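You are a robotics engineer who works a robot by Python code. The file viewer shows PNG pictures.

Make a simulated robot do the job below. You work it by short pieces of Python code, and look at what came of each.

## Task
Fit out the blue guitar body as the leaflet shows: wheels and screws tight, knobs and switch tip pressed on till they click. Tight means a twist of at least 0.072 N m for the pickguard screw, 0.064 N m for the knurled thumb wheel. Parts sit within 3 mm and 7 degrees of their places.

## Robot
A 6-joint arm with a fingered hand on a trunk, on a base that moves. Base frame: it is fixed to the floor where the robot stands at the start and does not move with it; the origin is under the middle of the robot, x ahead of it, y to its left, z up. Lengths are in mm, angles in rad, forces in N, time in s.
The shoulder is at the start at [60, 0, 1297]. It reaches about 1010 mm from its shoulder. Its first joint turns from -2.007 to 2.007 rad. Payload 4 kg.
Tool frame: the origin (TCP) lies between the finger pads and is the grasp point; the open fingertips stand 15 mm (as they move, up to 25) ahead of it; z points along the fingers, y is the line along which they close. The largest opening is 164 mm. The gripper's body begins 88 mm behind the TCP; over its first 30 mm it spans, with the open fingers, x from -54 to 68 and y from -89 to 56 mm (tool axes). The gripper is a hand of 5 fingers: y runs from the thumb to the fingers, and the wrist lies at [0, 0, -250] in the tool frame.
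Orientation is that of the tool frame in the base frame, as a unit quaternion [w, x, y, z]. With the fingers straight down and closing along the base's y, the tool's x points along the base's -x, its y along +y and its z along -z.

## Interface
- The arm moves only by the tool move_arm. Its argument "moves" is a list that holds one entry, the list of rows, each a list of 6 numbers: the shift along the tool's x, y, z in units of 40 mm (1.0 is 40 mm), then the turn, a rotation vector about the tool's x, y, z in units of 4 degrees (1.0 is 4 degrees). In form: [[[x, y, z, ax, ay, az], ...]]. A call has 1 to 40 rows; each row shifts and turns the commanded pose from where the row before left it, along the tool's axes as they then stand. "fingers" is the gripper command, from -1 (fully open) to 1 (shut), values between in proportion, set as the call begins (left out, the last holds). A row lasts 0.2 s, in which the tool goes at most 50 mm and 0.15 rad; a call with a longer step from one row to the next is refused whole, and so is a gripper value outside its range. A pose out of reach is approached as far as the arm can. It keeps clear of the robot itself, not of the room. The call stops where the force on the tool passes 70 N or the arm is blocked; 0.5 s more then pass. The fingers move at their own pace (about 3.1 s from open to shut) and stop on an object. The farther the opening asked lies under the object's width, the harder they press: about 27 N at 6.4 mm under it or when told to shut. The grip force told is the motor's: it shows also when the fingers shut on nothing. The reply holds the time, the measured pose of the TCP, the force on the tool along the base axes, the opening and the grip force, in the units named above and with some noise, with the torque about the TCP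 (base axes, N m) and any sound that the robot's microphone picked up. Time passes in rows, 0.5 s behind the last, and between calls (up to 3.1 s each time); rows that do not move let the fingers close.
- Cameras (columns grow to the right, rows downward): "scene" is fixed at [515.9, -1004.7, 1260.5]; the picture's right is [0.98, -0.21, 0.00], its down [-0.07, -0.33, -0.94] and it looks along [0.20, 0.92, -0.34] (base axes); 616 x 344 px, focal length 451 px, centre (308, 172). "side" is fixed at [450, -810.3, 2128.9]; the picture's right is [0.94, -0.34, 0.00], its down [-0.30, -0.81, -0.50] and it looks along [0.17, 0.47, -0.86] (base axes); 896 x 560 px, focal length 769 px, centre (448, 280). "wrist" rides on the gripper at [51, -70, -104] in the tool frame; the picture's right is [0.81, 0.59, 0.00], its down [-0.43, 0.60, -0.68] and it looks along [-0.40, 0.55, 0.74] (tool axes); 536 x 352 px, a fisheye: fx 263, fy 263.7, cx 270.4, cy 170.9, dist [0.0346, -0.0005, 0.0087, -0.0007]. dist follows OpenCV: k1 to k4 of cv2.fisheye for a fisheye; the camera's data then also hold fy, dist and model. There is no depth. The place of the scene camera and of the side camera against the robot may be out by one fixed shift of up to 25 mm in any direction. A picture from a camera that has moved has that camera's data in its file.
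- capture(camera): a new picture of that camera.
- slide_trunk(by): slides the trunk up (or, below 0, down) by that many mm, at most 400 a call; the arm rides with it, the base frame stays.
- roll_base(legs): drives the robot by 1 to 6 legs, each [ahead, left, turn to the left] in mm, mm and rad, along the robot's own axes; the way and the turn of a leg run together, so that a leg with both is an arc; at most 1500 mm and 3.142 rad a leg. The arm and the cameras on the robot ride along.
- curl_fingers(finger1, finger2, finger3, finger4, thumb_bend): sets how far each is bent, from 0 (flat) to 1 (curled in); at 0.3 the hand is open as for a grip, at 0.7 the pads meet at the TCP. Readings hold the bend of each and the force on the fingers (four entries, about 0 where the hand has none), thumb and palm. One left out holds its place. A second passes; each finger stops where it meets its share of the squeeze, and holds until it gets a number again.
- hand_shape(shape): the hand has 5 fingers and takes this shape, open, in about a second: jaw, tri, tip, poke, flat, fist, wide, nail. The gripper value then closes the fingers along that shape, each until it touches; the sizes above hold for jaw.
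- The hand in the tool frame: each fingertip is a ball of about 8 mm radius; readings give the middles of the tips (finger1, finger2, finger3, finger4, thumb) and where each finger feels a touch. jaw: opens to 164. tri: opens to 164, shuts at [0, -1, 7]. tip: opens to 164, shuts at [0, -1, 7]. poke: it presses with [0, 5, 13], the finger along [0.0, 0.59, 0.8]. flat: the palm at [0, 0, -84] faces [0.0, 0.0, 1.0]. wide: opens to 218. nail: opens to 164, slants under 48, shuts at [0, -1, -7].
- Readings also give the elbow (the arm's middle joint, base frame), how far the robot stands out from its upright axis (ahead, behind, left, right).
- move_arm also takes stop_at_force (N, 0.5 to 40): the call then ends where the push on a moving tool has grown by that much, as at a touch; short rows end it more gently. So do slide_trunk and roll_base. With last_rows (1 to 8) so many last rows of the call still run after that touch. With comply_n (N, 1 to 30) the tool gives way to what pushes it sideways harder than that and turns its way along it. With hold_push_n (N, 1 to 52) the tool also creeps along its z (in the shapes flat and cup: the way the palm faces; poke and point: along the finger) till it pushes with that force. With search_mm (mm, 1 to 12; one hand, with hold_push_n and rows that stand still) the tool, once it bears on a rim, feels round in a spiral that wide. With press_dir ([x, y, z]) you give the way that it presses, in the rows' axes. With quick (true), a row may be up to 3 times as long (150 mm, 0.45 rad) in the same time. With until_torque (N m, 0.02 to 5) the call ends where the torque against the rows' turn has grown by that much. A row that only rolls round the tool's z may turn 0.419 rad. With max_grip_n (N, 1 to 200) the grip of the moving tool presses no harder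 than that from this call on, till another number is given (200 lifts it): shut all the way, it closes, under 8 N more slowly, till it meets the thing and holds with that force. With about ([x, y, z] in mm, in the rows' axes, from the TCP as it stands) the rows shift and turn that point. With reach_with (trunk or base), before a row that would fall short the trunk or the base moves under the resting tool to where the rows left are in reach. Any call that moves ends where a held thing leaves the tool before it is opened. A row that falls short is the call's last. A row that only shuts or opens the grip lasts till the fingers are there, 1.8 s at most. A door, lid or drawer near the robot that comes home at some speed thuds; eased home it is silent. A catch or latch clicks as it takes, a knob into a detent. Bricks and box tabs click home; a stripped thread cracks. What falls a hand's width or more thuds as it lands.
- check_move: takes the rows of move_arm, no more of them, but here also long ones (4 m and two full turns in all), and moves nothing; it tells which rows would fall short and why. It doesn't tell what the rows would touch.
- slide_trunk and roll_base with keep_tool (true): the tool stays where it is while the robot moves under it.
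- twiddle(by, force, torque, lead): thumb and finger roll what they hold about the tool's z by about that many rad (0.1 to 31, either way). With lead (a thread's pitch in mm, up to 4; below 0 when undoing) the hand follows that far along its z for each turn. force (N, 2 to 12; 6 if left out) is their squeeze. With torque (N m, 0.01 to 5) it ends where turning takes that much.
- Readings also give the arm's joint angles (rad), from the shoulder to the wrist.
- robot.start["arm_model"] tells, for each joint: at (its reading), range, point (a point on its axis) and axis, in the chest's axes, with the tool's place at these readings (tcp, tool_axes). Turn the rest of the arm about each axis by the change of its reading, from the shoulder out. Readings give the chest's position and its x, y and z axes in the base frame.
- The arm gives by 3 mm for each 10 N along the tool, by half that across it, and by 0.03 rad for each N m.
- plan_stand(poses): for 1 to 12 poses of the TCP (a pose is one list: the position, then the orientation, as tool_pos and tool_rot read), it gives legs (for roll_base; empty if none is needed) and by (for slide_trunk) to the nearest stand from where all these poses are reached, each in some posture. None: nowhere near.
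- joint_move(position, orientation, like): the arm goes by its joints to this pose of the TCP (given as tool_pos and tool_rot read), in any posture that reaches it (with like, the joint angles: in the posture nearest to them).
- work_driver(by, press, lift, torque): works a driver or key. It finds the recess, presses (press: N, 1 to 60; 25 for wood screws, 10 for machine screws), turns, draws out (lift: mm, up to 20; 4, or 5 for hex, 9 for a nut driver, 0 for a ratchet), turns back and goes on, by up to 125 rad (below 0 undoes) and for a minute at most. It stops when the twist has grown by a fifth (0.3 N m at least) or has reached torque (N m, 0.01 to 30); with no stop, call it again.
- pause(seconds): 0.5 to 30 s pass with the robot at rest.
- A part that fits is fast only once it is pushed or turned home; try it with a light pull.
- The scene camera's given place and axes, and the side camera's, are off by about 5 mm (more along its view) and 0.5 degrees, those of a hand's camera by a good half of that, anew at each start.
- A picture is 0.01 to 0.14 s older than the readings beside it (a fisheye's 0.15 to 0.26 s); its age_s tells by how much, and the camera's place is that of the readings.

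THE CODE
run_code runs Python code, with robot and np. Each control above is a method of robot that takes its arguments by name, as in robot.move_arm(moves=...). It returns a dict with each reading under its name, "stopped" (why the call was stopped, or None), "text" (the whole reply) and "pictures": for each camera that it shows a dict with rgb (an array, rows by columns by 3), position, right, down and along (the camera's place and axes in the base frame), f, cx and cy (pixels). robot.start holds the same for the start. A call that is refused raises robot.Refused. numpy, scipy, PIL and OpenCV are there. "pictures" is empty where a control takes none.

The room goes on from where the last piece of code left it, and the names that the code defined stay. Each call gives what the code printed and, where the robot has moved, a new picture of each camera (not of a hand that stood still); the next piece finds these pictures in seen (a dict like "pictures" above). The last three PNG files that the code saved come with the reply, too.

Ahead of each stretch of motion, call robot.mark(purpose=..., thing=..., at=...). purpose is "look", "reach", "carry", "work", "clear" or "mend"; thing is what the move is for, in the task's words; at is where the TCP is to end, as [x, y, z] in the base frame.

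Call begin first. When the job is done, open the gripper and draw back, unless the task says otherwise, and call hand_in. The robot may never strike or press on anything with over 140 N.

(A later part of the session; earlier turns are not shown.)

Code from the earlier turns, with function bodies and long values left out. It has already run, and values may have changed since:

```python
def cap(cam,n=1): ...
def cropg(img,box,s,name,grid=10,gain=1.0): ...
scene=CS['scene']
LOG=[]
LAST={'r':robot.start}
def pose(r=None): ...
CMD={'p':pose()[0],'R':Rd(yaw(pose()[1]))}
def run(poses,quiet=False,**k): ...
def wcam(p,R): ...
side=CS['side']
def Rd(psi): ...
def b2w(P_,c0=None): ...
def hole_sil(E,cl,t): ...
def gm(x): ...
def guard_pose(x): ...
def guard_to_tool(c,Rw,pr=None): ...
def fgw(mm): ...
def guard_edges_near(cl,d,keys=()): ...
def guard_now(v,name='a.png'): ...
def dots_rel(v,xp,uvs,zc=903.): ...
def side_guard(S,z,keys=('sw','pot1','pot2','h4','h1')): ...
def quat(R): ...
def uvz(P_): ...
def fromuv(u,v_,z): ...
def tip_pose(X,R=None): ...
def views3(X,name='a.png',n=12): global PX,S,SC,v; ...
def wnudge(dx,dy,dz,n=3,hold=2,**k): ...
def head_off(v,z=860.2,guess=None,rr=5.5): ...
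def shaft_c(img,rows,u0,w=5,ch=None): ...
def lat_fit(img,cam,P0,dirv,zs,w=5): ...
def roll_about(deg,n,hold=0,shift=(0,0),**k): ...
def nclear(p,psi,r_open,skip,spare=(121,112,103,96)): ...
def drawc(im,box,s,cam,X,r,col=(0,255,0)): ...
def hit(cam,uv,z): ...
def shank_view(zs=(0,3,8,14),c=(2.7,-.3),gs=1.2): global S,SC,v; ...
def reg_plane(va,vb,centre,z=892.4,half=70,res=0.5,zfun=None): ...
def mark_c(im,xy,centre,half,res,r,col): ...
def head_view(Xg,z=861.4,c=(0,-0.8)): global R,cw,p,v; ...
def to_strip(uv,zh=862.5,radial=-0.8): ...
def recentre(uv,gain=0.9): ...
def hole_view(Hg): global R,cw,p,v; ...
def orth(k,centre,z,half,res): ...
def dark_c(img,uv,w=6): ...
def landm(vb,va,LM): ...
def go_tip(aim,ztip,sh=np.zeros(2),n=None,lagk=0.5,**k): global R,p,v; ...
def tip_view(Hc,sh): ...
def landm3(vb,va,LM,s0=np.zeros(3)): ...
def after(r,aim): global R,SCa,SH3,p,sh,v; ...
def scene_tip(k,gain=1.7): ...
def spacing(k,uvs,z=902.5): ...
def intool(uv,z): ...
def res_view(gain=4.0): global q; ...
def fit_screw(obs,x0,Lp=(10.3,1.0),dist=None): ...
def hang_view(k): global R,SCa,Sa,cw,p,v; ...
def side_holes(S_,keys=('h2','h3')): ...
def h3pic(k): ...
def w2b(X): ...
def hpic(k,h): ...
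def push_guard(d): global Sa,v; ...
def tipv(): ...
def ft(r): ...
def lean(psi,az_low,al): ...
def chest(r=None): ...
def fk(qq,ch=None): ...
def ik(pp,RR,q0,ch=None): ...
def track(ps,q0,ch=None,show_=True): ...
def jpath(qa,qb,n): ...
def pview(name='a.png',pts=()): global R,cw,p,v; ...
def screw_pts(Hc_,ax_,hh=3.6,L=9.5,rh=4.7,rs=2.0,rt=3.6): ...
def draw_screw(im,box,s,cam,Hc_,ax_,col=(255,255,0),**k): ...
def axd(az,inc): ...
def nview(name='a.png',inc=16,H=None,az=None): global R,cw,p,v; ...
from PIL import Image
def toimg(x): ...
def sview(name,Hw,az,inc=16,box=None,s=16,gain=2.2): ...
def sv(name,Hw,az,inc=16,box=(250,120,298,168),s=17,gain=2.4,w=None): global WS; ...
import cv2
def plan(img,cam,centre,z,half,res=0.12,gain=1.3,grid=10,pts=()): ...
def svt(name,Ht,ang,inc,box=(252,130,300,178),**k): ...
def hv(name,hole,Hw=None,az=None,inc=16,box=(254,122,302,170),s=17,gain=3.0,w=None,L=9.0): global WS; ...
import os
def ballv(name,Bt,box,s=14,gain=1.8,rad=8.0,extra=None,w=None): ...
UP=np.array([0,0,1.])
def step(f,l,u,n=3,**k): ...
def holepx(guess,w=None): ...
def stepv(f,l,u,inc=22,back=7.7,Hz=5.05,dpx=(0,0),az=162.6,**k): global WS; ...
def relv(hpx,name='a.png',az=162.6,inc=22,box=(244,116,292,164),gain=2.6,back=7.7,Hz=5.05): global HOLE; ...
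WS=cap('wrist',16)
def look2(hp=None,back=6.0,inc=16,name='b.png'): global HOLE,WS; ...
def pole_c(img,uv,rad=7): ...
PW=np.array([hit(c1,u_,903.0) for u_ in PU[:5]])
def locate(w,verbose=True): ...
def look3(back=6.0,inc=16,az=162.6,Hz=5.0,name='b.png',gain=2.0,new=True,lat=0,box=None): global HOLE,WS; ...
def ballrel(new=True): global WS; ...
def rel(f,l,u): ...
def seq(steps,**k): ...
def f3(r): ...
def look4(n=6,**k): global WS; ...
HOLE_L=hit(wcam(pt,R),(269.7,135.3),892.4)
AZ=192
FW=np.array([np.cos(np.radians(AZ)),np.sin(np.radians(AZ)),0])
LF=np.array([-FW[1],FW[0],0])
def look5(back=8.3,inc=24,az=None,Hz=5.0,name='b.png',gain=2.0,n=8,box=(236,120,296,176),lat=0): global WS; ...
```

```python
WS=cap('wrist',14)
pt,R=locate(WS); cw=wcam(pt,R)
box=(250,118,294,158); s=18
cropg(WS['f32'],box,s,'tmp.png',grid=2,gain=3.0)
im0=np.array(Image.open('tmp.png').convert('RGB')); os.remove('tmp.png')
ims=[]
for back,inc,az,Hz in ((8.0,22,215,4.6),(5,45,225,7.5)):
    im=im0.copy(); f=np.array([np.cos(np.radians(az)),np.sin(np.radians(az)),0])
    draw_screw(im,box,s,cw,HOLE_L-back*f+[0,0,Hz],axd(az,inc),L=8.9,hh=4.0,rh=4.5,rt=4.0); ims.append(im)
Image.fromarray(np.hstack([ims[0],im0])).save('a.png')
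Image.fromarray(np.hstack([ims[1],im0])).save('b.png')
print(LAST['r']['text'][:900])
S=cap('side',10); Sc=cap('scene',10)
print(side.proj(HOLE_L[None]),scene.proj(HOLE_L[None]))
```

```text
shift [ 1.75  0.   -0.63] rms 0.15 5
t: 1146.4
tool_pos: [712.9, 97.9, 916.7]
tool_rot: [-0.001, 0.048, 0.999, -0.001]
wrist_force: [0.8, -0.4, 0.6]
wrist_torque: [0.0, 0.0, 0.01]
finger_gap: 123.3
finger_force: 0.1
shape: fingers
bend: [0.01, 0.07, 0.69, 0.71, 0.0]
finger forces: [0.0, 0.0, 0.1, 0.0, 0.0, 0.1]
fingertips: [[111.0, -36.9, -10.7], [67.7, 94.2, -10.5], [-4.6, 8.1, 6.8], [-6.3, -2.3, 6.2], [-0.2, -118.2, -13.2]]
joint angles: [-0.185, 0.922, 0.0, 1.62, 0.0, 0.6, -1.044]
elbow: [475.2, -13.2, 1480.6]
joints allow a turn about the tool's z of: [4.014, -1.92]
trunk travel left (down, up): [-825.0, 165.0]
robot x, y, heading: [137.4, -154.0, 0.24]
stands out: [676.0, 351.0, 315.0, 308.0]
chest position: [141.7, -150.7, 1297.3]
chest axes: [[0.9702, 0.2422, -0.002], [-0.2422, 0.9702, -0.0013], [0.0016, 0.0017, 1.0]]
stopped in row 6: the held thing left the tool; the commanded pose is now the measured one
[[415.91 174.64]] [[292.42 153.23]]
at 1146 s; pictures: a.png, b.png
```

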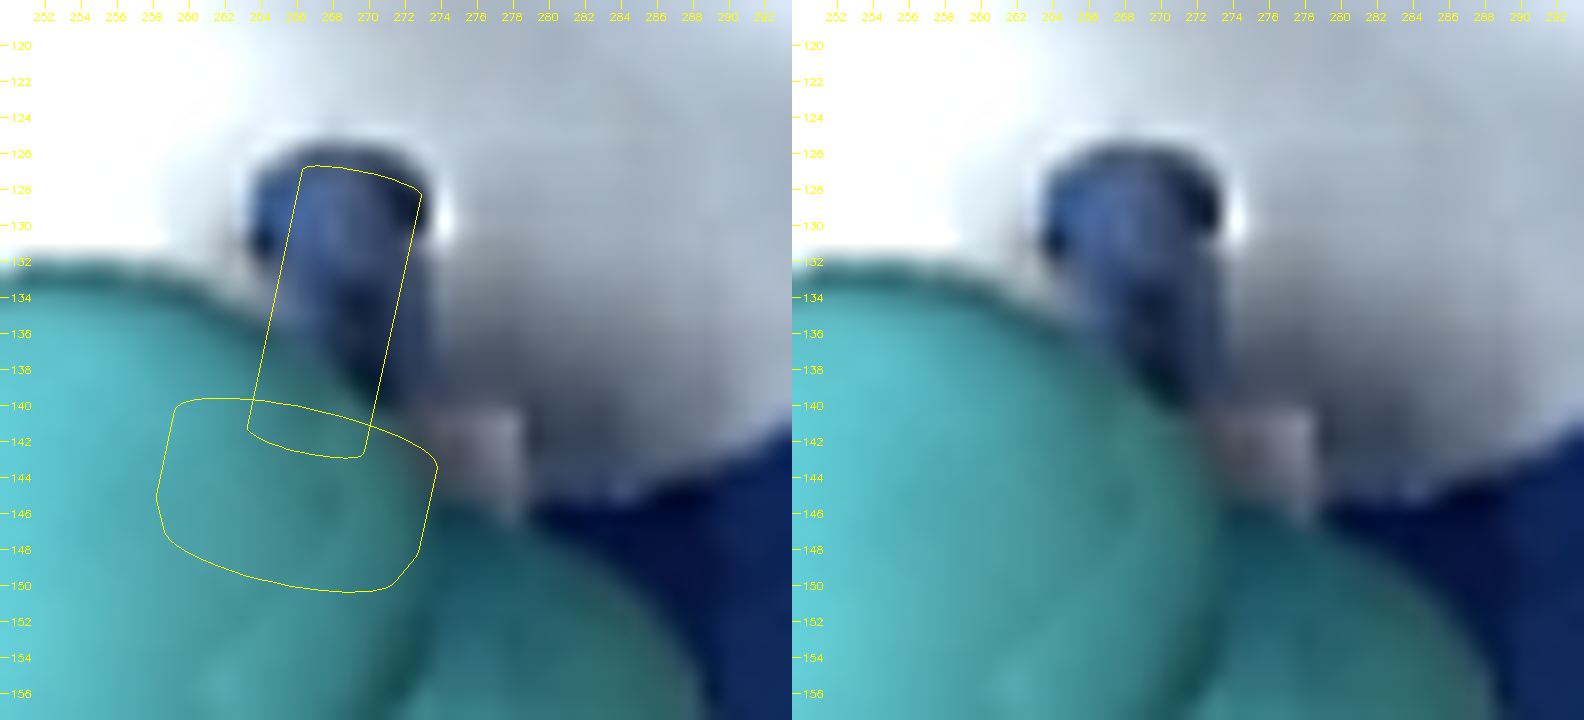

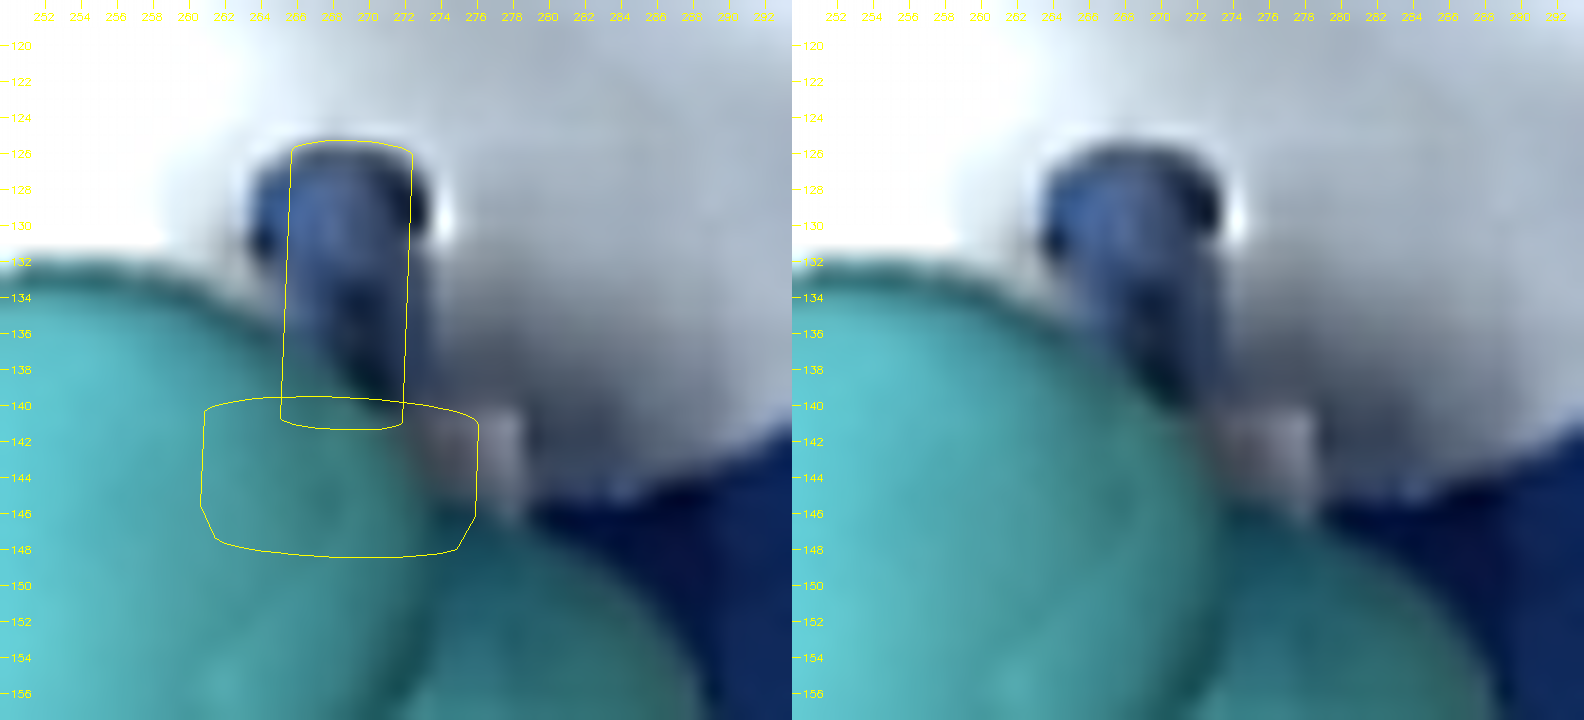

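```python
print(len(LOG))
for l in LOG:
    if l.get('t',0)>930:
        try:
            from scipy.spatial.transform import Rotation as Ro
            q=l['tool_rot']; R_=Ro.from_quat([q[1],q[2],q[3],q[0]]).as_matrix()
            psi=np.degrees(np.arctan2(R_[1,1],R_[0,1]))-90
            tilt=np.degrees(np.arccos(-R_[2,2]))
            print(l['t'],l['tool_pos'],'psi %.0f tilt %.0f'%(psi,tilt),l.get('shape'),'gap',l['finger_gap'],'gf',l['finger_force'],'F',l['wrist_force'],l['finger forces'][:5],(l['stopped'] or '')[:40])
        except Exception as e: print('err',e)
```

```text
0, 0.0, 0.0, 0.1, 0.1] 
1042.0 [695.6, -210.5, 891.5] psi -185 tilt 2 nail gap 20.0 gf 0.0 F [0.3, -0.7, 0.8] [0.0, 1.5, 0.0, 0.0, 0.0] 
1043.2 [695.3, -210.1, 888.7] psi -185 tilt 2 nail gap 20.4 gf 0.1 F [-0.2, -1.0, 2.5] [0.0, 2.9, 0.1, 0.1, 0.7] 
1045.3 [695.0, -210.2, 895.7] psi -185 tilt 2 nail gap 3.2 gf 5.1 F [1.1, -0.5, 3.4] [0.1, 0.5, 0.5, 0.3, 0.2] 
1046.4 [694.0, -210.4, 896.5] psi -185 tilt 2 nail gap 1.8 gf 5.3 F [-0.9, -1.2, 6.2] [5.4, 1.3, 1.3, 1.0, 2.0] 
1048.6 [694.0, -210.6, 896.1] psi -185 tilt 2 nail gap 20.5 gf 0.1 F [-0.4, -0.4, -0.3] [0.0, 0.0, 0.1, 0.0, 0.0] 
1050.9 [698.4, -209.7, 899.4] psi -149 tilt 1 nail gap 20.5 gf 0.1 F [0.2, 0.3, 0.1] [0.0, 0.0, 0.0, 0.1, 0.0] 
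1051.8 [697.1, -210.8, 890.8] psi -149 tilt 1 nail gap 20.5 gf 0.0 F [-0.9, 0.0, 0.6] [0.0, 0.1, 0.0, 0.0, 0.1] 
1053.1 [697.2, -209.6, 890.0] psi -149 tilt 1 nail gap 20.0 gf 0.1 F [-0.2, 0.8, 5.2] [0.1, 3.2, 0.5, 0.0, 1.4] 
1054.6 [697.4, -209.2, 889.5] psi -149 tilt 0 nail gap 8.6 gf 2.8 F [-1.0, 0.1, 4.9] [2.5, 1.4, 1.4, 1.7, 1.0] 
1055.9 [697.9, -210.8, 895.5] psi -149 tilt 1 nail gap 8.5 gf 3.0 F [-0.3, 1.1, 0.8] [0.6, 0.9, 0.8, 0.1, 0.8] 
1060.8 [720.5, 96.7, 900.4] psi -16 tilt 0 nail gap 7.0 gf 3.1 F [-0.2, -0.3, 0.3] [0.0, 0.8, 0.8, 0.1, 1.0] 
1062.7 [724.8, 95.3, 894.6] psi -16 tilt 4 nail gap 7.0 gf 3.7 F [-0.2, 0.4, -0.4] [0.0, 0.8, 0.8, 0.0, 1.1] 
1064.2 [725.1, 94.2, 894.1] psi -16 tilt 4 nail gap 6.0 gf 2.8 F [-0.1, 0.9, 0.0] [0.0, 0.8, 0.4, 0.0, 0.8] stopped in row 5: the force on the tool 
1065.7 [725.2, 94.2, 894.1] psi -16 tilt 4 nail gap 14.3 gf 0.0 F [-0.6, -0.6, 1.9] [0.0, 0.1, 0.0, 0.1, 0.3] 
1067.3 [730.0, 94.4, 925.5] psi 0 tilt 0 nail gap 14.4 gf 0.0 F [-0.4, 0.9, -0.3] [0.1, 0.0, 0.1, 0.0, 0.0] 
1068.6 [729.9, 94.4, 925.3] psi 0 tilt 0 fingers gap 107.7 gf 0.0 F [0.3, 0.0, 0.6] [0.0, 0.0, 0.1, 0.1, 0.0] 
1069.9 [729.9, 94.4, 925.3] psi 0 tilt 0 fingers gap 119.4 gf 0.0 F [0.1, 0.5, 1.1] [0.1, 0.1, 0.0, 0.0, 0.0] 
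1070.9 [729.9, 94.4, 925.3] psi 0 tilt 0 fingers gap 125.1 gf 0.0 F [-0.2, 0.2, -1.2] [0.1, 0.1, 0.1, 0.0, 0.0] 
1073.4 [729.9, 94.4, 925.3] psi 0 tilt 0 fingers gap 129.2 gf 0.1 F [0.7, -1.0, 0.7] [0.1, 0.0, 0.0, 0.0, 0.0] 
1075.1 [723.5, 94.3, 911.7] psi 0 tilt 0 fingers gap 129.3 gf 0.0 F [1.0, 0.1, 0.4] [0.1, 0.1, 0.0, 0.1, 0.0] 
1076.0 [721.1, 96.0, 909.6] psi 0 tilt 0 fingers gap 129.3 gf 0.0 F [1.0, -0.1, 1.1] [0.1, 0.0, 0.0, 0.1, 0.1] 
1076.8 [719.7, 97.5, 908.2] psi 0 tilt 0 fingers gap 129.3 gf 0.9 F [0.1, -0.6, 1.7] [0.0, 0.1, 0.1, 1.2, 0.1] 
1078.5 [719.1, 97.4, 909.7] psi 0 tilt 0 fingers gap 129.3 gf 0.0 F [0.5, -0.8, -0.1] [0.1, 0.0, 0.0, 0.0, 0.0] 
1081.1 [689.5, 106.7, 908.8] psi 0 tilt 0 fingers gap 129.3 gf 0.0 F [-0.2, -0.8, -0.8] [0.1, 0.0, 0.0, 0.0, 0.0] 
1082.1 [696.9, 103.5, 908.7] psi 0 tilt 0 fingers gap 129.3 gf 0.0 F [0.2, -0.6, -0.6] [0.0, 0.0, 0.1, 0.1, 0.0] 
1083.4 [700.7, 101.3, 910.7] psi 0 tilt 0 fingers gap 129.3 gf 0.1 F [0.2, -0.4, 0.4] [0.0, 0.0, 0.1, 0.0, 0.1] 
1085.9 [725.9, 94.3, 912.7] psi 0 tilt 0 fingers gap 129.3 gf 0.0 F [-0.5, -0.3, -0.2] [0.0, 0.1, 0.0, 0.1, 0.0] 
1087.0 [723.3, 96.3, 910.4] psi 0 tilt 0 fingers gap 129.3 gf 0.1 F [0.7, 0.0, 0.4] [0.0, 0.1, 0.1, 0.0, 0.0] 
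1088.3 [720.2, 97.8, 911.9] psi 0 tilt 0 fingers gap 129.3 gf 0.1 F [0.3, 0.0, 0.2] [0.0, 0.0, 0.1, 0.1, 0.1] 
1089.6 [719.3, 96.7, 911.8] psi 0 tilt 0 fingers gap 129.3 gf 0.5 F [0.1, -0.1, 0.2] [0.0, 0.0, 0.0, 0.1, 0.1] 
1090.8 [717.2, 95.9, 921.2] psi 0 tilt 0 fingers gap 129.3 gf 0.0 F [-0.1, 0.4, 0.0] [0.0, 0.1, 0.0, 0.0, 0.1] 
1092.9 [694.1, 105.2, 911.0] psi 0 tilt 0 fingers gap 129.3 gf 0.1 F [0.1, -0.1, 0.1] [0.0, 0.0, 0.0, 0.0, 0.0] 
1094.2 [699.9, 102.0, 909.7] psi 0 tilt 0 fingers gap 129.3 gf 0.0 F [0.4, -0.3, 0.2] [0.0, 0.1, 0.1, 0.2, 0.1] 
1096.8 [722.4, 95.9, 917.3] psi 0 tilt 0 fingers gap 129.3 gf 0.0 F [-1.1, 0.1, -0.5] [0.1, 0.0, 0.0, 0.1, 0.1] 
1098.0 [718.6, 98.3, 915.9] psi 0 tilt 0 fingers gap 129.3 gf 0.0 F [-0.8, -0.1, -0.8] [0.0, 0.0, 0.1, 0.0, 0.0] 
1098.8 [717.9, 100.3, 915.9] psi 0 tilt 0 fingers gap 129.3 gf 0.1 F [-0.6, -0.3, 0.4] [0.0, 0.1, 0.1, 0.0, 0.0] 
1099.9 [716.9, 99.5, 912.6] psi 0 tilt 0 fingers gap 129.3 gf 0.0 F [1.3, 0.6, 0.3] [0.1, 0.0, 0.1, 0.1, 0.0] 
1100.5 [715.8, 99.4, 913.8] psi 0 tilt 0 fingers gap 129.3 gf 0.5 F [-0.4, 0.1, -0.3] [0.0, 0.0, 0.1, 0.1, 0.0] 
1101.3 [715.2, 99.4, 915.0] psi 0 tilt 0 fingers gap 129.3 gf 0.0 F [0.0, 0.4, 0.4] [0.0, 0.1, 0.0, 0.1, 0.0] 
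1102.3 [713.9, 99.9, 916.1] psi 0 tilt 0 fingers gap 129.3 gf 0.0 F [0.3, 0.3, -1.1] [0.0, 0.0, 0.0, 0.1, 0.0] 
1103.2 [712.8, 99.5, 914.5] psi 0 tilt 0 fingers gap 129.3 gf 0.2 F [1.0, -0.9, 0.9] [0.0, 0.0, 0.0, 0.8, 0.1] 
1105.2 [710.6, 99.6, 916.9] psi 0 tilt 0 fingers gap 129.3 gf 0.2 F [0.7, 0.3, 0.3] [0.0, 0.0, 0.1, 0.0, 0.1] 
1107.2 [708.1, 101.4, 918.0] psi 0 tilt 0 fingers gap 129.3 gf 1.5 F [1.5, -0.6, 2.7] [0.1, 0.0, 0.1, 2.8, 0.1] 
1110.1 [708.7, 101.0, 919.3] psi 0 tilt 0 fingers gap 129.3 gf 0.1 F [-0.2, -0.3, -0.2] [0.0, 0.0, 0.1, 0.4, 0.0] 
1111.8 [705.3, 101.1, 920.1] psi 0 tilt 0 fingers gap 129.3 gf 0.2 F [-0.3, 0.4, -1.0] [0.1, 0.1, 0.0, 0.0, 0.0] 
1113.5 [720.8, 96.5, 925.5] psi 0 tilt 0 fingers gap 129.3 gf 0.1 F [-0.3, 1.0, 1.0] [0.0, 0.0, 0.0, 0.0, 0.1] 
1114.7 [720.7, 96.4, 925.5] psi 0 tilt 0 fingers gap 129.2 gf 0.0 F [0.3, 0.2, -0.7] [0.0, 0.0, 0.0, 0.1, 0.0] 
1117.6 [709.9, 95.0, 924.5] psi -15 tilt 0 fingers gap 123.2 gf 0.1 F [-0.7, -0.9, -0.6] [0.0, 0.0, 0.0, 0.1, 0.0] 
1119.1 [710.0, 94.9, 924.6] psi -15 tilt 0 fingers gap 123.1 gf 0.1 F [0.0, 1.4, -0.4] [0.1, 0.0, 0.0, 0.0, 0.0] 
1119.8 [710.0, 94.9, 924.6] psi -15 tilt 0 fingers gap 123.1 gf 0.1 F [-0.3, 0.9, -0.7] [0.1, 0.0, 0.0, 0.1, 0.0] 
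1121.1 [710.0, 94.9, 924.6] psi -15 tilt 0 fingers gap 123.3 gf 0.1 F [0.3, 0.0, -0.1] [0.0, 0.0, 0.0, 0.0, 0.0] 
1122.6 [710.0, 94.9, 924.6] psi -15 tilt 0 fingers gap 123.3 gf 0.0 F [0.5, 0.3, -0.3] [0.2, 0.0, 0.0, 0.1, 0.1] 
1123.6 [710.8, 96.9, 915.7] psi -15 tilt 0 fingers gap 123.3 gf 0.1 F [-0.7, -0.4, 0.7] [0.0, 0.1, 0.0, 0.0, 0.0] 
1124.3 [710.3, 96.4, 915.7] psi -15 tilt 0 fingers gap 123.3 gf 0.0 F [-0.8, -0.2, 0.3] [0.1, 0.0, 0.1, 0.0, 0.0] 
1125.6 [710.3, 96.4, 915.7] psi -15 tilt 0 fingers gap 123.3 gf 0.1 F [-0.6, -0.5, -0.1] [0.1, 0.0, 0.1, 0.0, 0.1] 
1126.3 [710.5, 96.6, 916.0] psi -15 tilt 0 fingers gap 123.3 gf 0.3 F [0.8, 1.0, 1.4] [0.0, 0.0, 0.9, 0.1, 0.1] 
1128.5 [709.9, 95.2, 916.0] psi -15 tilt 0 fingers gap 123.3 gf 0.0 F [0.9, 0.9, 1.0] [0.1, 0.1, 0.7, 0.0, 0.0] 
1129.8 [709.7, 95.1, 917.8] psi -15 tilt 0 fingers gap 123.3 gf 0.0 F [0.0, -0.3, -0.2] [0.0, 0.0, 0.1, 0.0, 0.0] 
1131.1 [709.7, 95.2, 917.8] psi -15 tilt 0 fingers gap 123.3 gf 0.0 F [0.1, -0.3, 0.1] [0.1, 0.0, 0.0, 0.1, 0.0] 
1132.4 [715.5, 97.7, 920.9] psi -6 tilt 0 fingers gap 123.3 gf 0.0 F [0.5, -0.2, -0.3] [0.0, 0.1, 0.0, 0.1, 0.0] 
1133.7 [715.0, 98.2, 920.8] psi -6 tilt 0 fingers gap 123.3 gf 0.1 F [-0.3, -0.1, -0.4] [0.1, 0.0, 0.1, 0.0, 0.1] 
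1137.2 [715.0, 98.2, 920.8] psi -6 tilt 0 fingers gap 123.3 gf 0.0 F [0.1, 0.0, 0.9] [0.0, 0.0, 0.1, 0.0, 0.1] 
1138.3 [717.6, 98.4, 911.6] psi -6 tilt 0 fingers gap 123.3 gf 0.0 F [-0.4, 0.1, -0.2] [0.0, 0.0, 0.0, 0.0, 0.0] 
1138.8 [718.5, 97.2, 910.7] psi -6 tilt 0 fingers gap 123.3 gf 0.0 F [0.0, -0.4, 0.5] [0.1, 0.0, 0.0, 0.1, 0.0] 
1140.1 [718.5, 97.2, 911.0] psi -6 tilt 0 fingers gap 123.3 gf 0.1 F [-0.2, -0.1, -0.1] [0.0, 0.0, 0.0, 0.0, 0.1] 
1140.6 [718.5, 97.2, 911.0] psi -6 tilt 0 fingers gap 123.3 gf 0.0 F [0.5, 0.4, 0.1] [0.0, 0.0, 0.0, 0.0, 0.0] 
1141.3 [717.5, 97.9, 909.8] psi -6 tilt 0 fingers gap 123.3 gf 1.2 F [0.6, 0.8, 1.5] [0.0, 0.0, 0.9, 0.9, 0.0] 
1143.3 [716.3, 98.7, 911.5] psi -6 tilt 0 fingers gap 123.3 gf 1.7 F [2.3, 0.7, 1.0] [0.0, 0.0, 1.9, 1.3, 0.0] 
1145.0 [714.3, 98.0, 915.6] psi -6 tilt 0 fingers gap 123.3 gf 1.7 F [1.7, 0.8, 2.2] [0.0, 0.0, 1.5, 2.4, 0.1] 
1146.4 [712.9, 97.9, 916.7] psi -6 tilt 0 fingers gap 123.3 gf 0.1 F [0.8, -0.4, 0.6] [0.0, 0.0, 0.1, 0.0, 0.0] stopped in row 6: the held thing left th
at 1146 s; pictures: none, as the robot has not moved
```

```python
for l in LOG[-3:]:
    print([k for k in l.keys()])
ls=[l for l in LOG if 1040<l.get('t',0)<1068]
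for l in ls: print(l['t'],l['finger_gap'],l['fingertips'],l.get('touch'),list(l.get('pictures',{}).keys()))
import shutil; print(shutil.which('gcc'),shutil.which('cc'),shutil.which('g++'), os.cpu_count())
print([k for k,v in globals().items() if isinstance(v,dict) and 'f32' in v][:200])
```

```text
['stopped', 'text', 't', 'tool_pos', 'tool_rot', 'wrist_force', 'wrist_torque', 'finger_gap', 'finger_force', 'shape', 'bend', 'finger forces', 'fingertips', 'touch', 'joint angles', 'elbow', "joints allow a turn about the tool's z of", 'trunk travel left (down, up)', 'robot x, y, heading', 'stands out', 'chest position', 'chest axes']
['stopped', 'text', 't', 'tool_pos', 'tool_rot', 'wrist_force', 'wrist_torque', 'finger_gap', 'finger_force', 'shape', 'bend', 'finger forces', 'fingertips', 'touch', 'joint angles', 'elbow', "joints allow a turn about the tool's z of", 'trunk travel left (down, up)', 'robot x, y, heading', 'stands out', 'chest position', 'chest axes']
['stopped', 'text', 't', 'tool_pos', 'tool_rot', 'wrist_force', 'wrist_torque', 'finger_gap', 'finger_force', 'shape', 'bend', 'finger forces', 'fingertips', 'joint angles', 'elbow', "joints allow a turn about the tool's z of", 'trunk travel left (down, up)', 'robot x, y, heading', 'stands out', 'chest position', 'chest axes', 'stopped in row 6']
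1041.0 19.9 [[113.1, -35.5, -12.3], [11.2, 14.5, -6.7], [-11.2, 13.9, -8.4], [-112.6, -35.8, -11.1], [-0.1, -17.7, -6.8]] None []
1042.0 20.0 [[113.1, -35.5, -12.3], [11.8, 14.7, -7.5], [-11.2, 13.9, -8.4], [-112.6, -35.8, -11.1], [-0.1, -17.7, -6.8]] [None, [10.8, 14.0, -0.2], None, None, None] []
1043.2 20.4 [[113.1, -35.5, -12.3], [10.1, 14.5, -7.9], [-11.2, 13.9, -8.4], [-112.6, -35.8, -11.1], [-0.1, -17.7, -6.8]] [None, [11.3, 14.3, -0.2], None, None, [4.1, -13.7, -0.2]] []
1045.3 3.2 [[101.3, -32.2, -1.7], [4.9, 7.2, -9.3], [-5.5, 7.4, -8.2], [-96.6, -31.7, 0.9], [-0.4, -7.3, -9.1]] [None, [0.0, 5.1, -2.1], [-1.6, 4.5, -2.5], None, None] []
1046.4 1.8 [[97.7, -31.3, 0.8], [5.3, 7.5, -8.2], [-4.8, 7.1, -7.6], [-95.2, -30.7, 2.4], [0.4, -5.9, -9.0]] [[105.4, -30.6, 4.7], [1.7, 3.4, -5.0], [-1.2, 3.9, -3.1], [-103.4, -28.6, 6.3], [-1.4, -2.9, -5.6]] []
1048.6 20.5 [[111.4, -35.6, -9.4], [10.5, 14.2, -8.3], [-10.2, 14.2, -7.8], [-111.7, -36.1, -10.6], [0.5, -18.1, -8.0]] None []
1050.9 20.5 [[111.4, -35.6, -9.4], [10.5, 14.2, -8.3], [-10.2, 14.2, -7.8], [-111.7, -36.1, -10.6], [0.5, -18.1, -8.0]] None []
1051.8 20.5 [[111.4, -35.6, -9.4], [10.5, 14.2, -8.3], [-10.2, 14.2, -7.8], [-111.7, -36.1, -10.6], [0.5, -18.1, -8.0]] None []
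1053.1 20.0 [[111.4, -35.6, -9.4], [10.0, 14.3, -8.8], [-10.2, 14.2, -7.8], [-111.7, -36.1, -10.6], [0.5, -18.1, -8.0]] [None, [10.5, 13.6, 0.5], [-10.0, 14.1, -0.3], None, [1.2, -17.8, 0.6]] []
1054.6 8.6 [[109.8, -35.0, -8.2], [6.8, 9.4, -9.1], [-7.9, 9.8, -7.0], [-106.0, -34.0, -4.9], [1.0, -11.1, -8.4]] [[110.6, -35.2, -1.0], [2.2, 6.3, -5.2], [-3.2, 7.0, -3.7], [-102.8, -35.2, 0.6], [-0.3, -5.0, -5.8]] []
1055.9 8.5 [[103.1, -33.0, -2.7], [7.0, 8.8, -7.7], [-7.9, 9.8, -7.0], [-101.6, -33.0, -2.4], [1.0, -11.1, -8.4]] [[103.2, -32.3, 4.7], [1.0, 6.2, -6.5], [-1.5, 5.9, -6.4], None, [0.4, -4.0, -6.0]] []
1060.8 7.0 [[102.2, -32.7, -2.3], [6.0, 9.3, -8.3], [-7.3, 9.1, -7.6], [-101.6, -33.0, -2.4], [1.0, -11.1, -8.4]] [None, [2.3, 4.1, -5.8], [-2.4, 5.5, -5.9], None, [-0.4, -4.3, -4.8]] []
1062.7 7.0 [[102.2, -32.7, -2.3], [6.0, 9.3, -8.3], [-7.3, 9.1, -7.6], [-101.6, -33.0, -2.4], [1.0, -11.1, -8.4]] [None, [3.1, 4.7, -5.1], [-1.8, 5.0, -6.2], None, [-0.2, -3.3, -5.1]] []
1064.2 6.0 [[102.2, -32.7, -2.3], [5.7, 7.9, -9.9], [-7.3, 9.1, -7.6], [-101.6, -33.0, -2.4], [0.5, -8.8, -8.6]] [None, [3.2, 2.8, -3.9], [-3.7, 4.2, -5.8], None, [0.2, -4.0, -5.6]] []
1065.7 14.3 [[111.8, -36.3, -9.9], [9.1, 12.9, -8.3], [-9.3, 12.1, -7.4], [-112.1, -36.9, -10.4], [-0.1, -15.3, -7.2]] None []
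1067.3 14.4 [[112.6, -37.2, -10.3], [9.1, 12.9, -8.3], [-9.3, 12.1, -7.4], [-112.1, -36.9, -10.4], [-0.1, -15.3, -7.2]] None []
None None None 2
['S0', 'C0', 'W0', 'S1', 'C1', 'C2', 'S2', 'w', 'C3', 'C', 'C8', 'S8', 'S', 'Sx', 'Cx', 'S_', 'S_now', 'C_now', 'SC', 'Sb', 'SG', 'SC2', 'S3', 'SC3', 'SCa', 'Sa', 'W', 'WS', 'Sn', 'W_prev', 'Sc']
at 1146 s; pictures: none, as the robot has not moved
```

```python
def setaz(a):
    global AZ,FW,LF
    AZ=a; FW=np.array([np.cos(np.radians(a)),np.sin(np.radians(a)),0]); LF=np.array([-FW[1],FW[0],0])
VM=np.array([-5.45,2.9,6.5]); VANG=189.3
setaz(236)
RP=Rd(AZ-VANG); SH=np.array([1.0,0,-0.6])
def tcp_for(f,l,h,R_=None):
    R_=RP if R_ is None else R_
    return HOLE_L+f*FW+l*LF+h*UP-R_@VM-SH
p0,R0_=CMD['p'].copy(),CMD['R'].copy()
pA=tcp_for(-21,0,14.5)
print(p0,pA)
from scipy.spatial.transform import Slerp, Rotation as Ro
sl=Slerp([0,1],Ro.from_matrix([R0_,RP]))
ps=[]
N=8
for i in range(1,N+1):
    s=i/N; e=s*s*(3-2*s)
    q_=p0+(pA-p0)*e; q_[2]=p0[2]+(pA[2]-p0[2])*s**3+4.0*np.sin(np.pi*min(1,s*1.0))**0.6
    ps.append((q_,sl(s).as_matrix()))
for q_,R_ in ps: 
    v=q_+SH+R_@VM-HOLE_L; print(np.round([v@FW,v@LF,v[2]],1))
```

```text
[712.9  97.9 916.7] [724.85 108.99 914.  ]
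[-5.4  1.3 19.4]
[-7.5  1.  20.4]
[-10.3   1.   20.9]
[-13.3   0.9  20.9]
[-16.3   0.9  20.4]
[-18.8   0.8  19.3]
[-20.5   0.5  17.6]
[-21.    0.   14.5]
at 1146 s; pictures: none, as the robot has not moved
```

```python
robot.mark(purpose="mend", thing="pickguard screw 4, fingers behind its head", at=[float(x) for x in np.round(pA)])
r=run(ps+[ps[-1]],quiet=True); print(r['t'],r['tool_pos'],r['stopped'],r['finger forces'],r['fingertips'])
v=look5(n=10,back=6.6,inc=30,Hz=4.8,box=(240,108,300,168),gain=2.4)
```

```text
1148.5 [725.0, 109.5, 913.4] None [0.0, 0.1, 0.0, 0.1, 0.0, 0.0] [[111.0, -36.9, -10.7], [67.7, 94.2, -10.5], [-4.6, 8.1, 6.8], [-6.3, -4.1, 6.2], [-0.2, -118.2, -13.2]]
shift [ -4.66   4.54 -10.24] rms 3.73 5
tcp [-16.3  -5.4  10.8] f3 [-22.  -12.7   3.9] f4 [-21.9  -0.4   4.6] ff [0.0, 0.1] bend [0.69, 0.71] touch [None, None]
at 1148 s; pictures: scene, wrist, side, b.png
```

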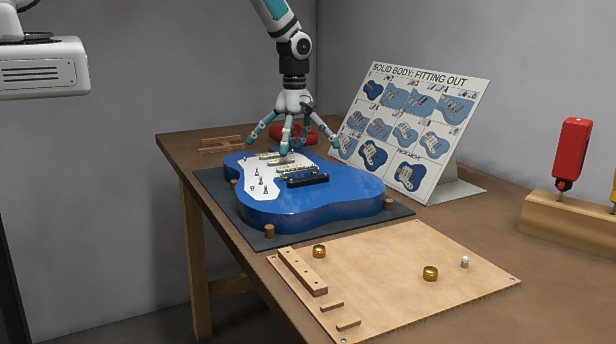

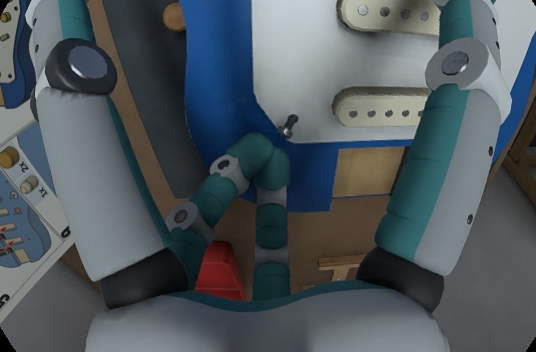

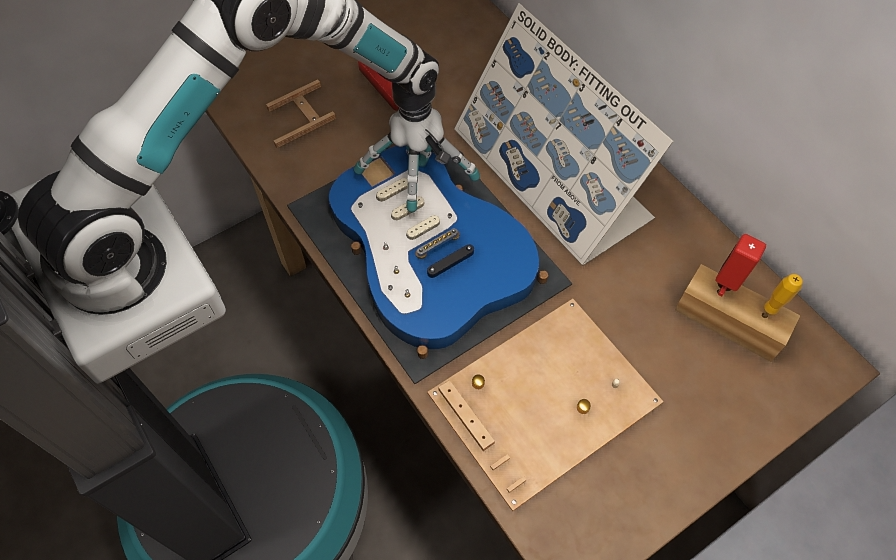

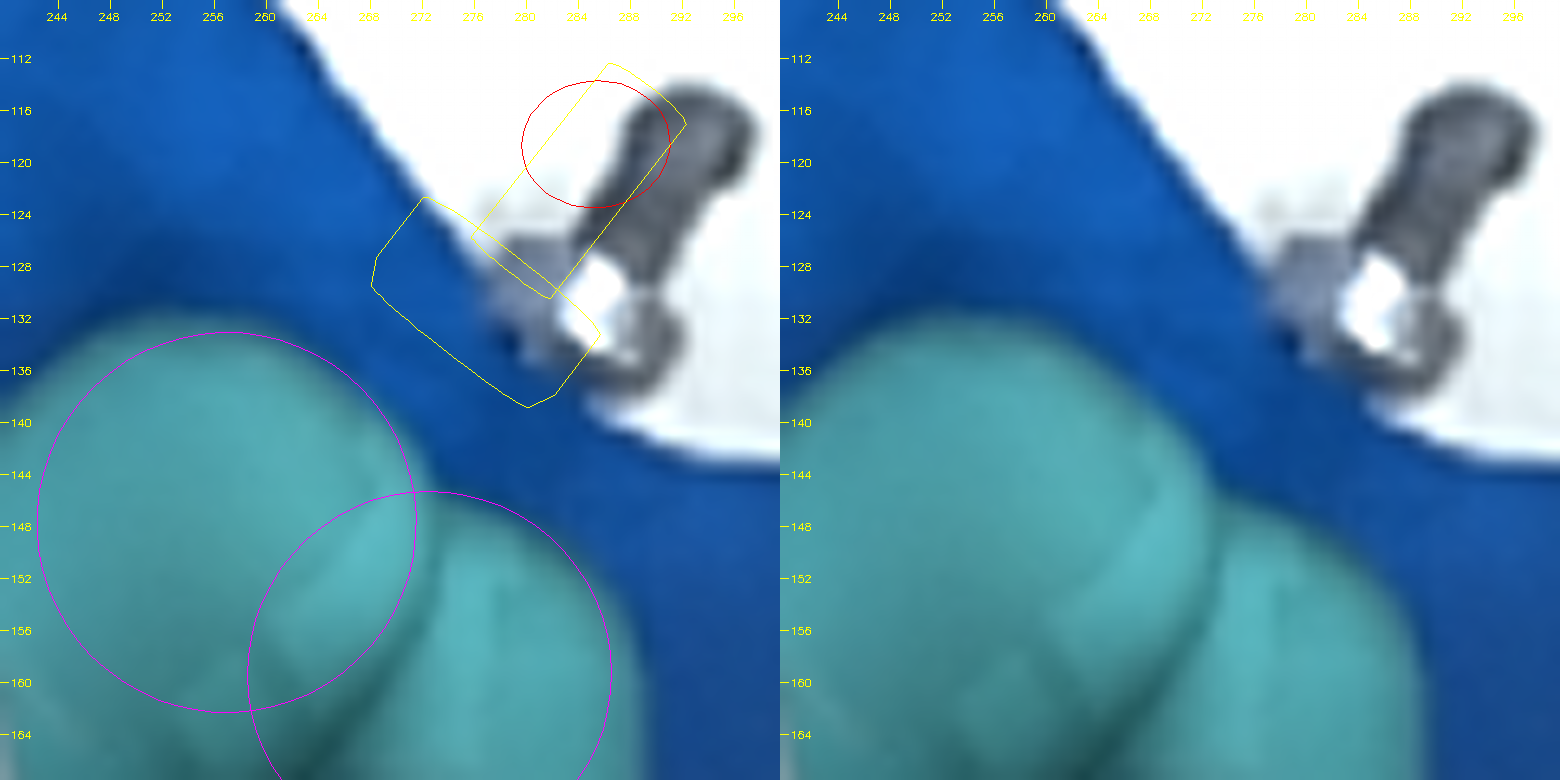

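```python
print(PW)
p,R=pose(); cw=wcam(p,R); pr=np.asarray(cw.proj(PW))[:,:2]; print(pr)
cropg(WS['f32'],(320,80,440,140),10,'a.png',grid=10,gain=1.3)
print([pole_c(WS['f32'],u_,7) for u_ in pr])
```

```text
[[686.24  81.27 903.  ]
 [676.34  78.82 903.  ]
 [666.45  76.27 903.  ]
 [656.5   73.79 903.  ]
 [646.57  71.26 903.  ]]
[[353.01 112.5 ]
 [371.04 112.54]
 [388.38 112.59]
 [404.94 112.91]
 [420.64 113.25]]
[array([352.82, 112.97]), array([371.13, 112.62]), array([388.46, 112.51]), array([405.11, 112.53]), array([431.83, 116.93])]
at 1148 s; pictures: a.png
```

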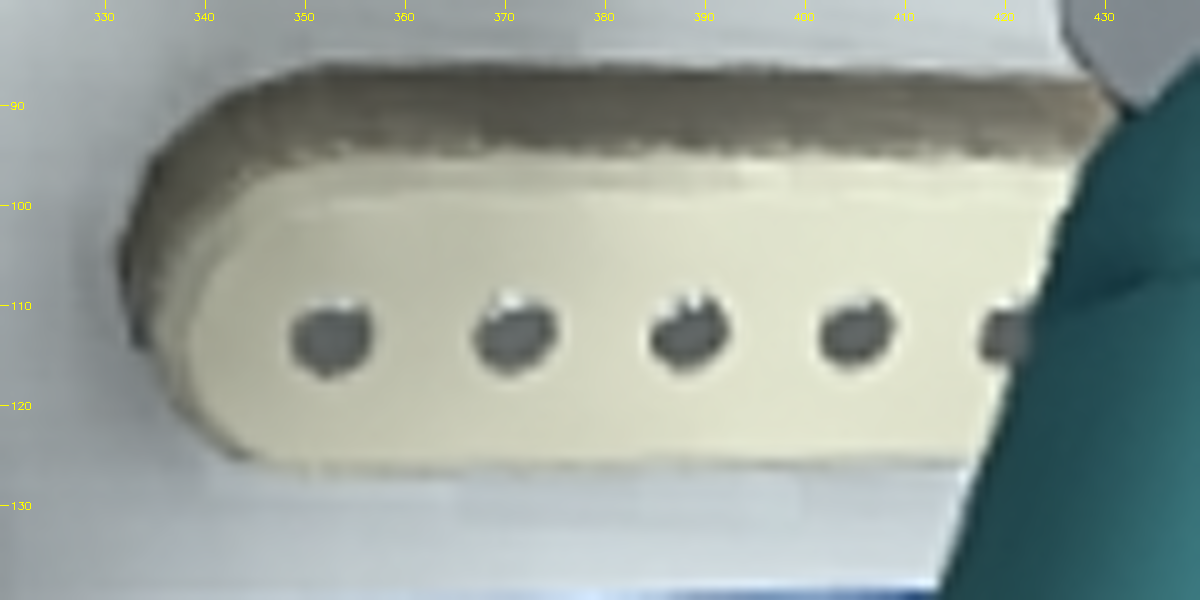

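```python
PW5=PW.copy(); PW=PW5[:4]
def look6(Hrel=None,inc=30,az=None,name='b.png',gain=1.6,n=10,s=15,half=26,cen=None):
    """Hrel: head centre (fwd,left,up) from the hole"""
    global WS,SH
    az=az or AZ
    if n: WS=cap('wrist',n)
    pt,R=locate(WS); cw=wcam(pt,R); SH=pt-pose()[0]
    r=LAST['r'] if 'fingertips' in LAST['r'] else [l for l in LOG if 'fingertips' in l][-1]
    f_=lambda X:np.round([(X-HOLE_L)@FW,(X-HOLE_L)@LF,(X-HOLE_L)[2]],1)
    Bs=[pt+R@np.array(r['fingertips'][i]) for i in (2,3)]
    print('V',f_(pt+R@VM),'f3',f_(Bs[0]),'f4',f_(Bs[1]),'ff',r['finger forces'][:5],'bend',r['bend'],'touch',[f_(pt+R@np.array(t)) if t else None for t in (r.get('touch') or [None]*5)])
    c=np.asarray(cw.proj((HOLE_L-4*FW+3*UP)[None]))[0,:2] if cen is None else cen
    box=(int(c[0])-half,int(c[1])-half,int(c[0])+half,int(c[1])+half)
    cropg(WS['f32'],box,s,'tmp.png',grid=4,gain=gain)
    im=np.array(Image.open('tmp.png').convert('RGB')); os.remove('tmp.png'); im0=im.copy()
    a=np.radians(np.arange(0,360,6))
    pl=lambda c,col:cv2.polylines(im,[np.round((np.asarray(cw.proj(c))[:,:2]+0.5-np.array(box[:2]))*s).astype(np.int32)],True,col,1)
    pl(np.stack([HOLE_L[0]+3*np.cos(a),HOLE_L[1]+3*np.sin(a),np.full_like(a,892.4)],-1),(255,0,0))
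    for B in Bs:
        cpos=pt+R@np.array([51,-70,-104.]); v=B-cpos; v/=np.linalg.norm(v); e1=np.cross(v,UP); e1/=np.linalg.norm(e1); e2=np.cross(v,e1)
        pl(B+8*(np.outer(np.cos(a),e1)+np.outer(np.sin(a),e2)),(255,0,255))
    if Hrel is not None:
        draw_screw(im,box,s,cw,HOLE_L+Hrel[0]*FW+Hrel[1]*LF+Hrel[2]*UP,axd(az,inc),L=8.9,hh=4.0,rh=4.5,rt=4.0)
    Image.fromarray(np.hstack([im,im0])).save(name)
    return pt+R@VM-HOLE_L
v=look6((-7.0,-1.2,4.7),inc=27,az=243,n=0,gain=1.0)
v=look6((-7.0,-1.2,4.7),inc=27,az=243,n=0,gain=2.0,name='a.png')
```

```text
shift [-0.11  0.09 -0.22] rms 0.23 4
V [-20.9  -1.2  14.3] f3 [-20.9  -6.4  14. ] f4 [-20.7   5.9  14.6] ff [0.0, 0.1, 0.0, 0.1, 0.0] bend [0.01, 0.07, 0.69, 0.71, 0.0] touch [None, None, None, None, None]
shift [-0.11  0.09 -0.22] rms 0.23 4
V [-20.9  -1.2  14.3] f3 [-20.9  -6.4  14. ] f4 [-20.7   5.9  14.6] ff [0.0, 0.1, 0.0, 0.1, 0.0] bend [0.01, 0.07, 0.69, 0.71, 0.0] touch [None, None, None, None, None]
at 1148 s; pictures: b.png, a.png
```

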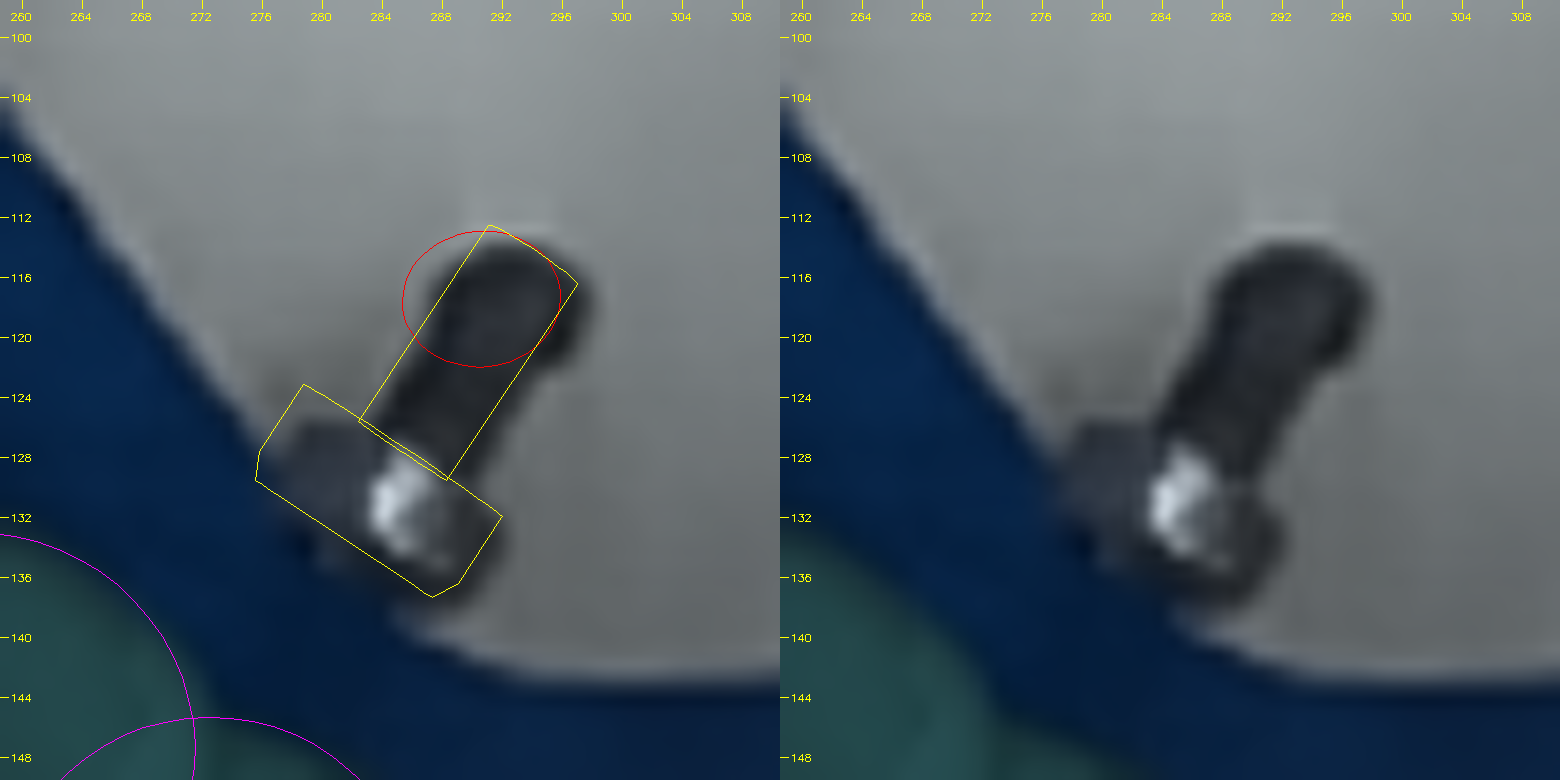

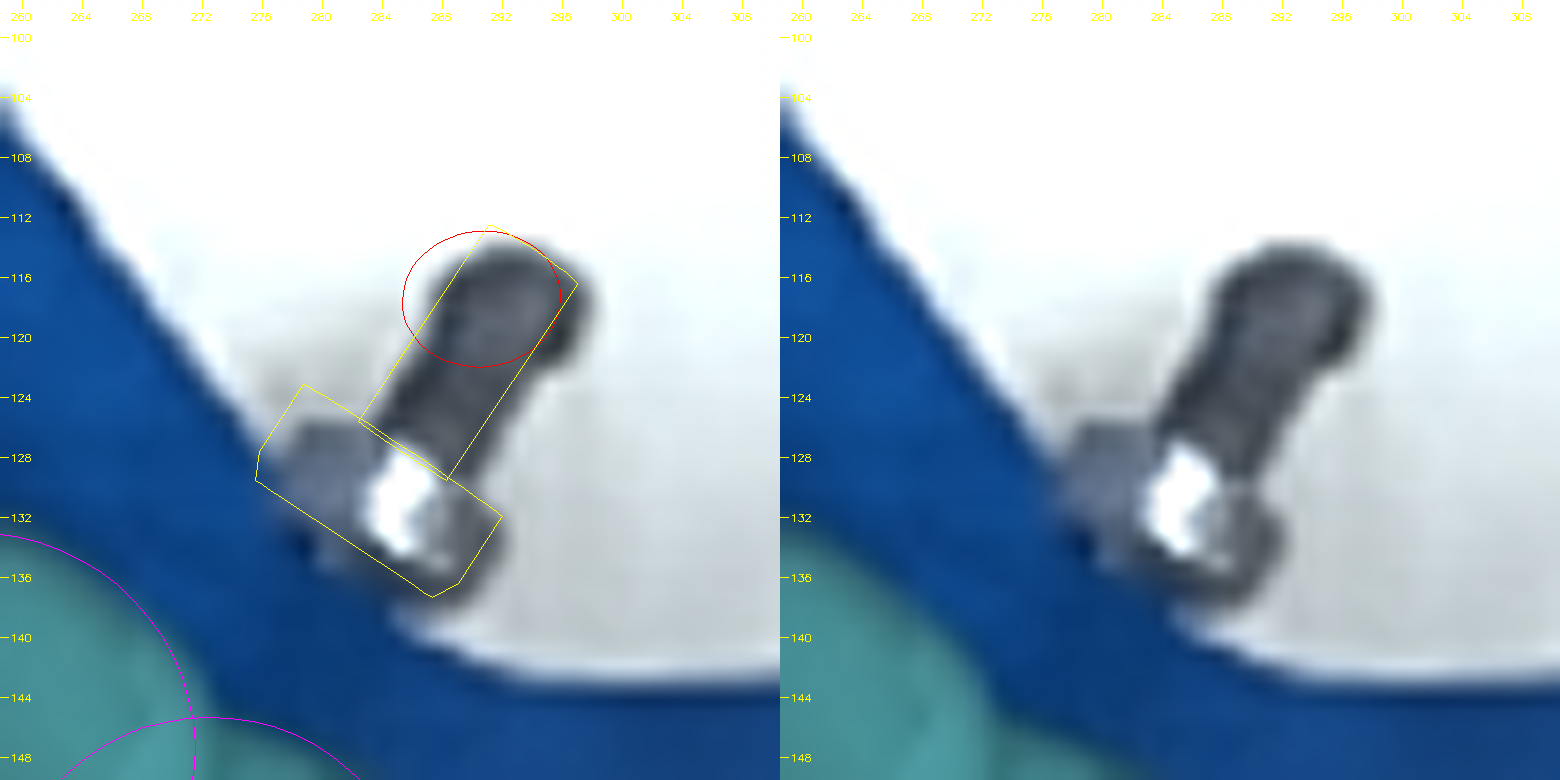

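```python
pt,R=locate(WS); cw=wcam(pt,R)
HOLE_OLD=HOLE_L.copy()
HOLE_L=hit(cw,(292.6,118.3),892.4); print(HOLE_L,HOLE_L-HOLE_OLD)
Hc=hit(cw,(284.4,131.6),892.4+4.7); d=HOLE_L-Hc; print(d,np.degrees(np.arctan2(d[1],d[0])),np.hypot(d[0],d[1]))
setaz(246)
v=look6(((Hc-HOLE_L)@FW,(Hc-HOLE_L)@LF,4.7),inc=27,az=246,n=0,gain=1.6,half=18,s=22)
```

```text
shift [-0.11  0.09 -0.22] rms 0.23 4
[714.47  97.85 892.4 ] [-1.26  0.31  0.  ]
[-3.44 -6.8  -4.7 ] -116.82194276149812 7.621700322206932
shift [-0.11  0.09 -0.22] rms 0.23 4
V [-21.1   3.8  14.3] f3 [-21.9  -1.4  14. ] f4 [-19.6  10.7  14.6] ff [0.0, 0.1, 0.0, 0.1, 0.0] bend [0.01, 0.07, 0.69, 0.71, 0.0] touch [None, None, None, None, None]
at 1148 s; pictures: b.png
```

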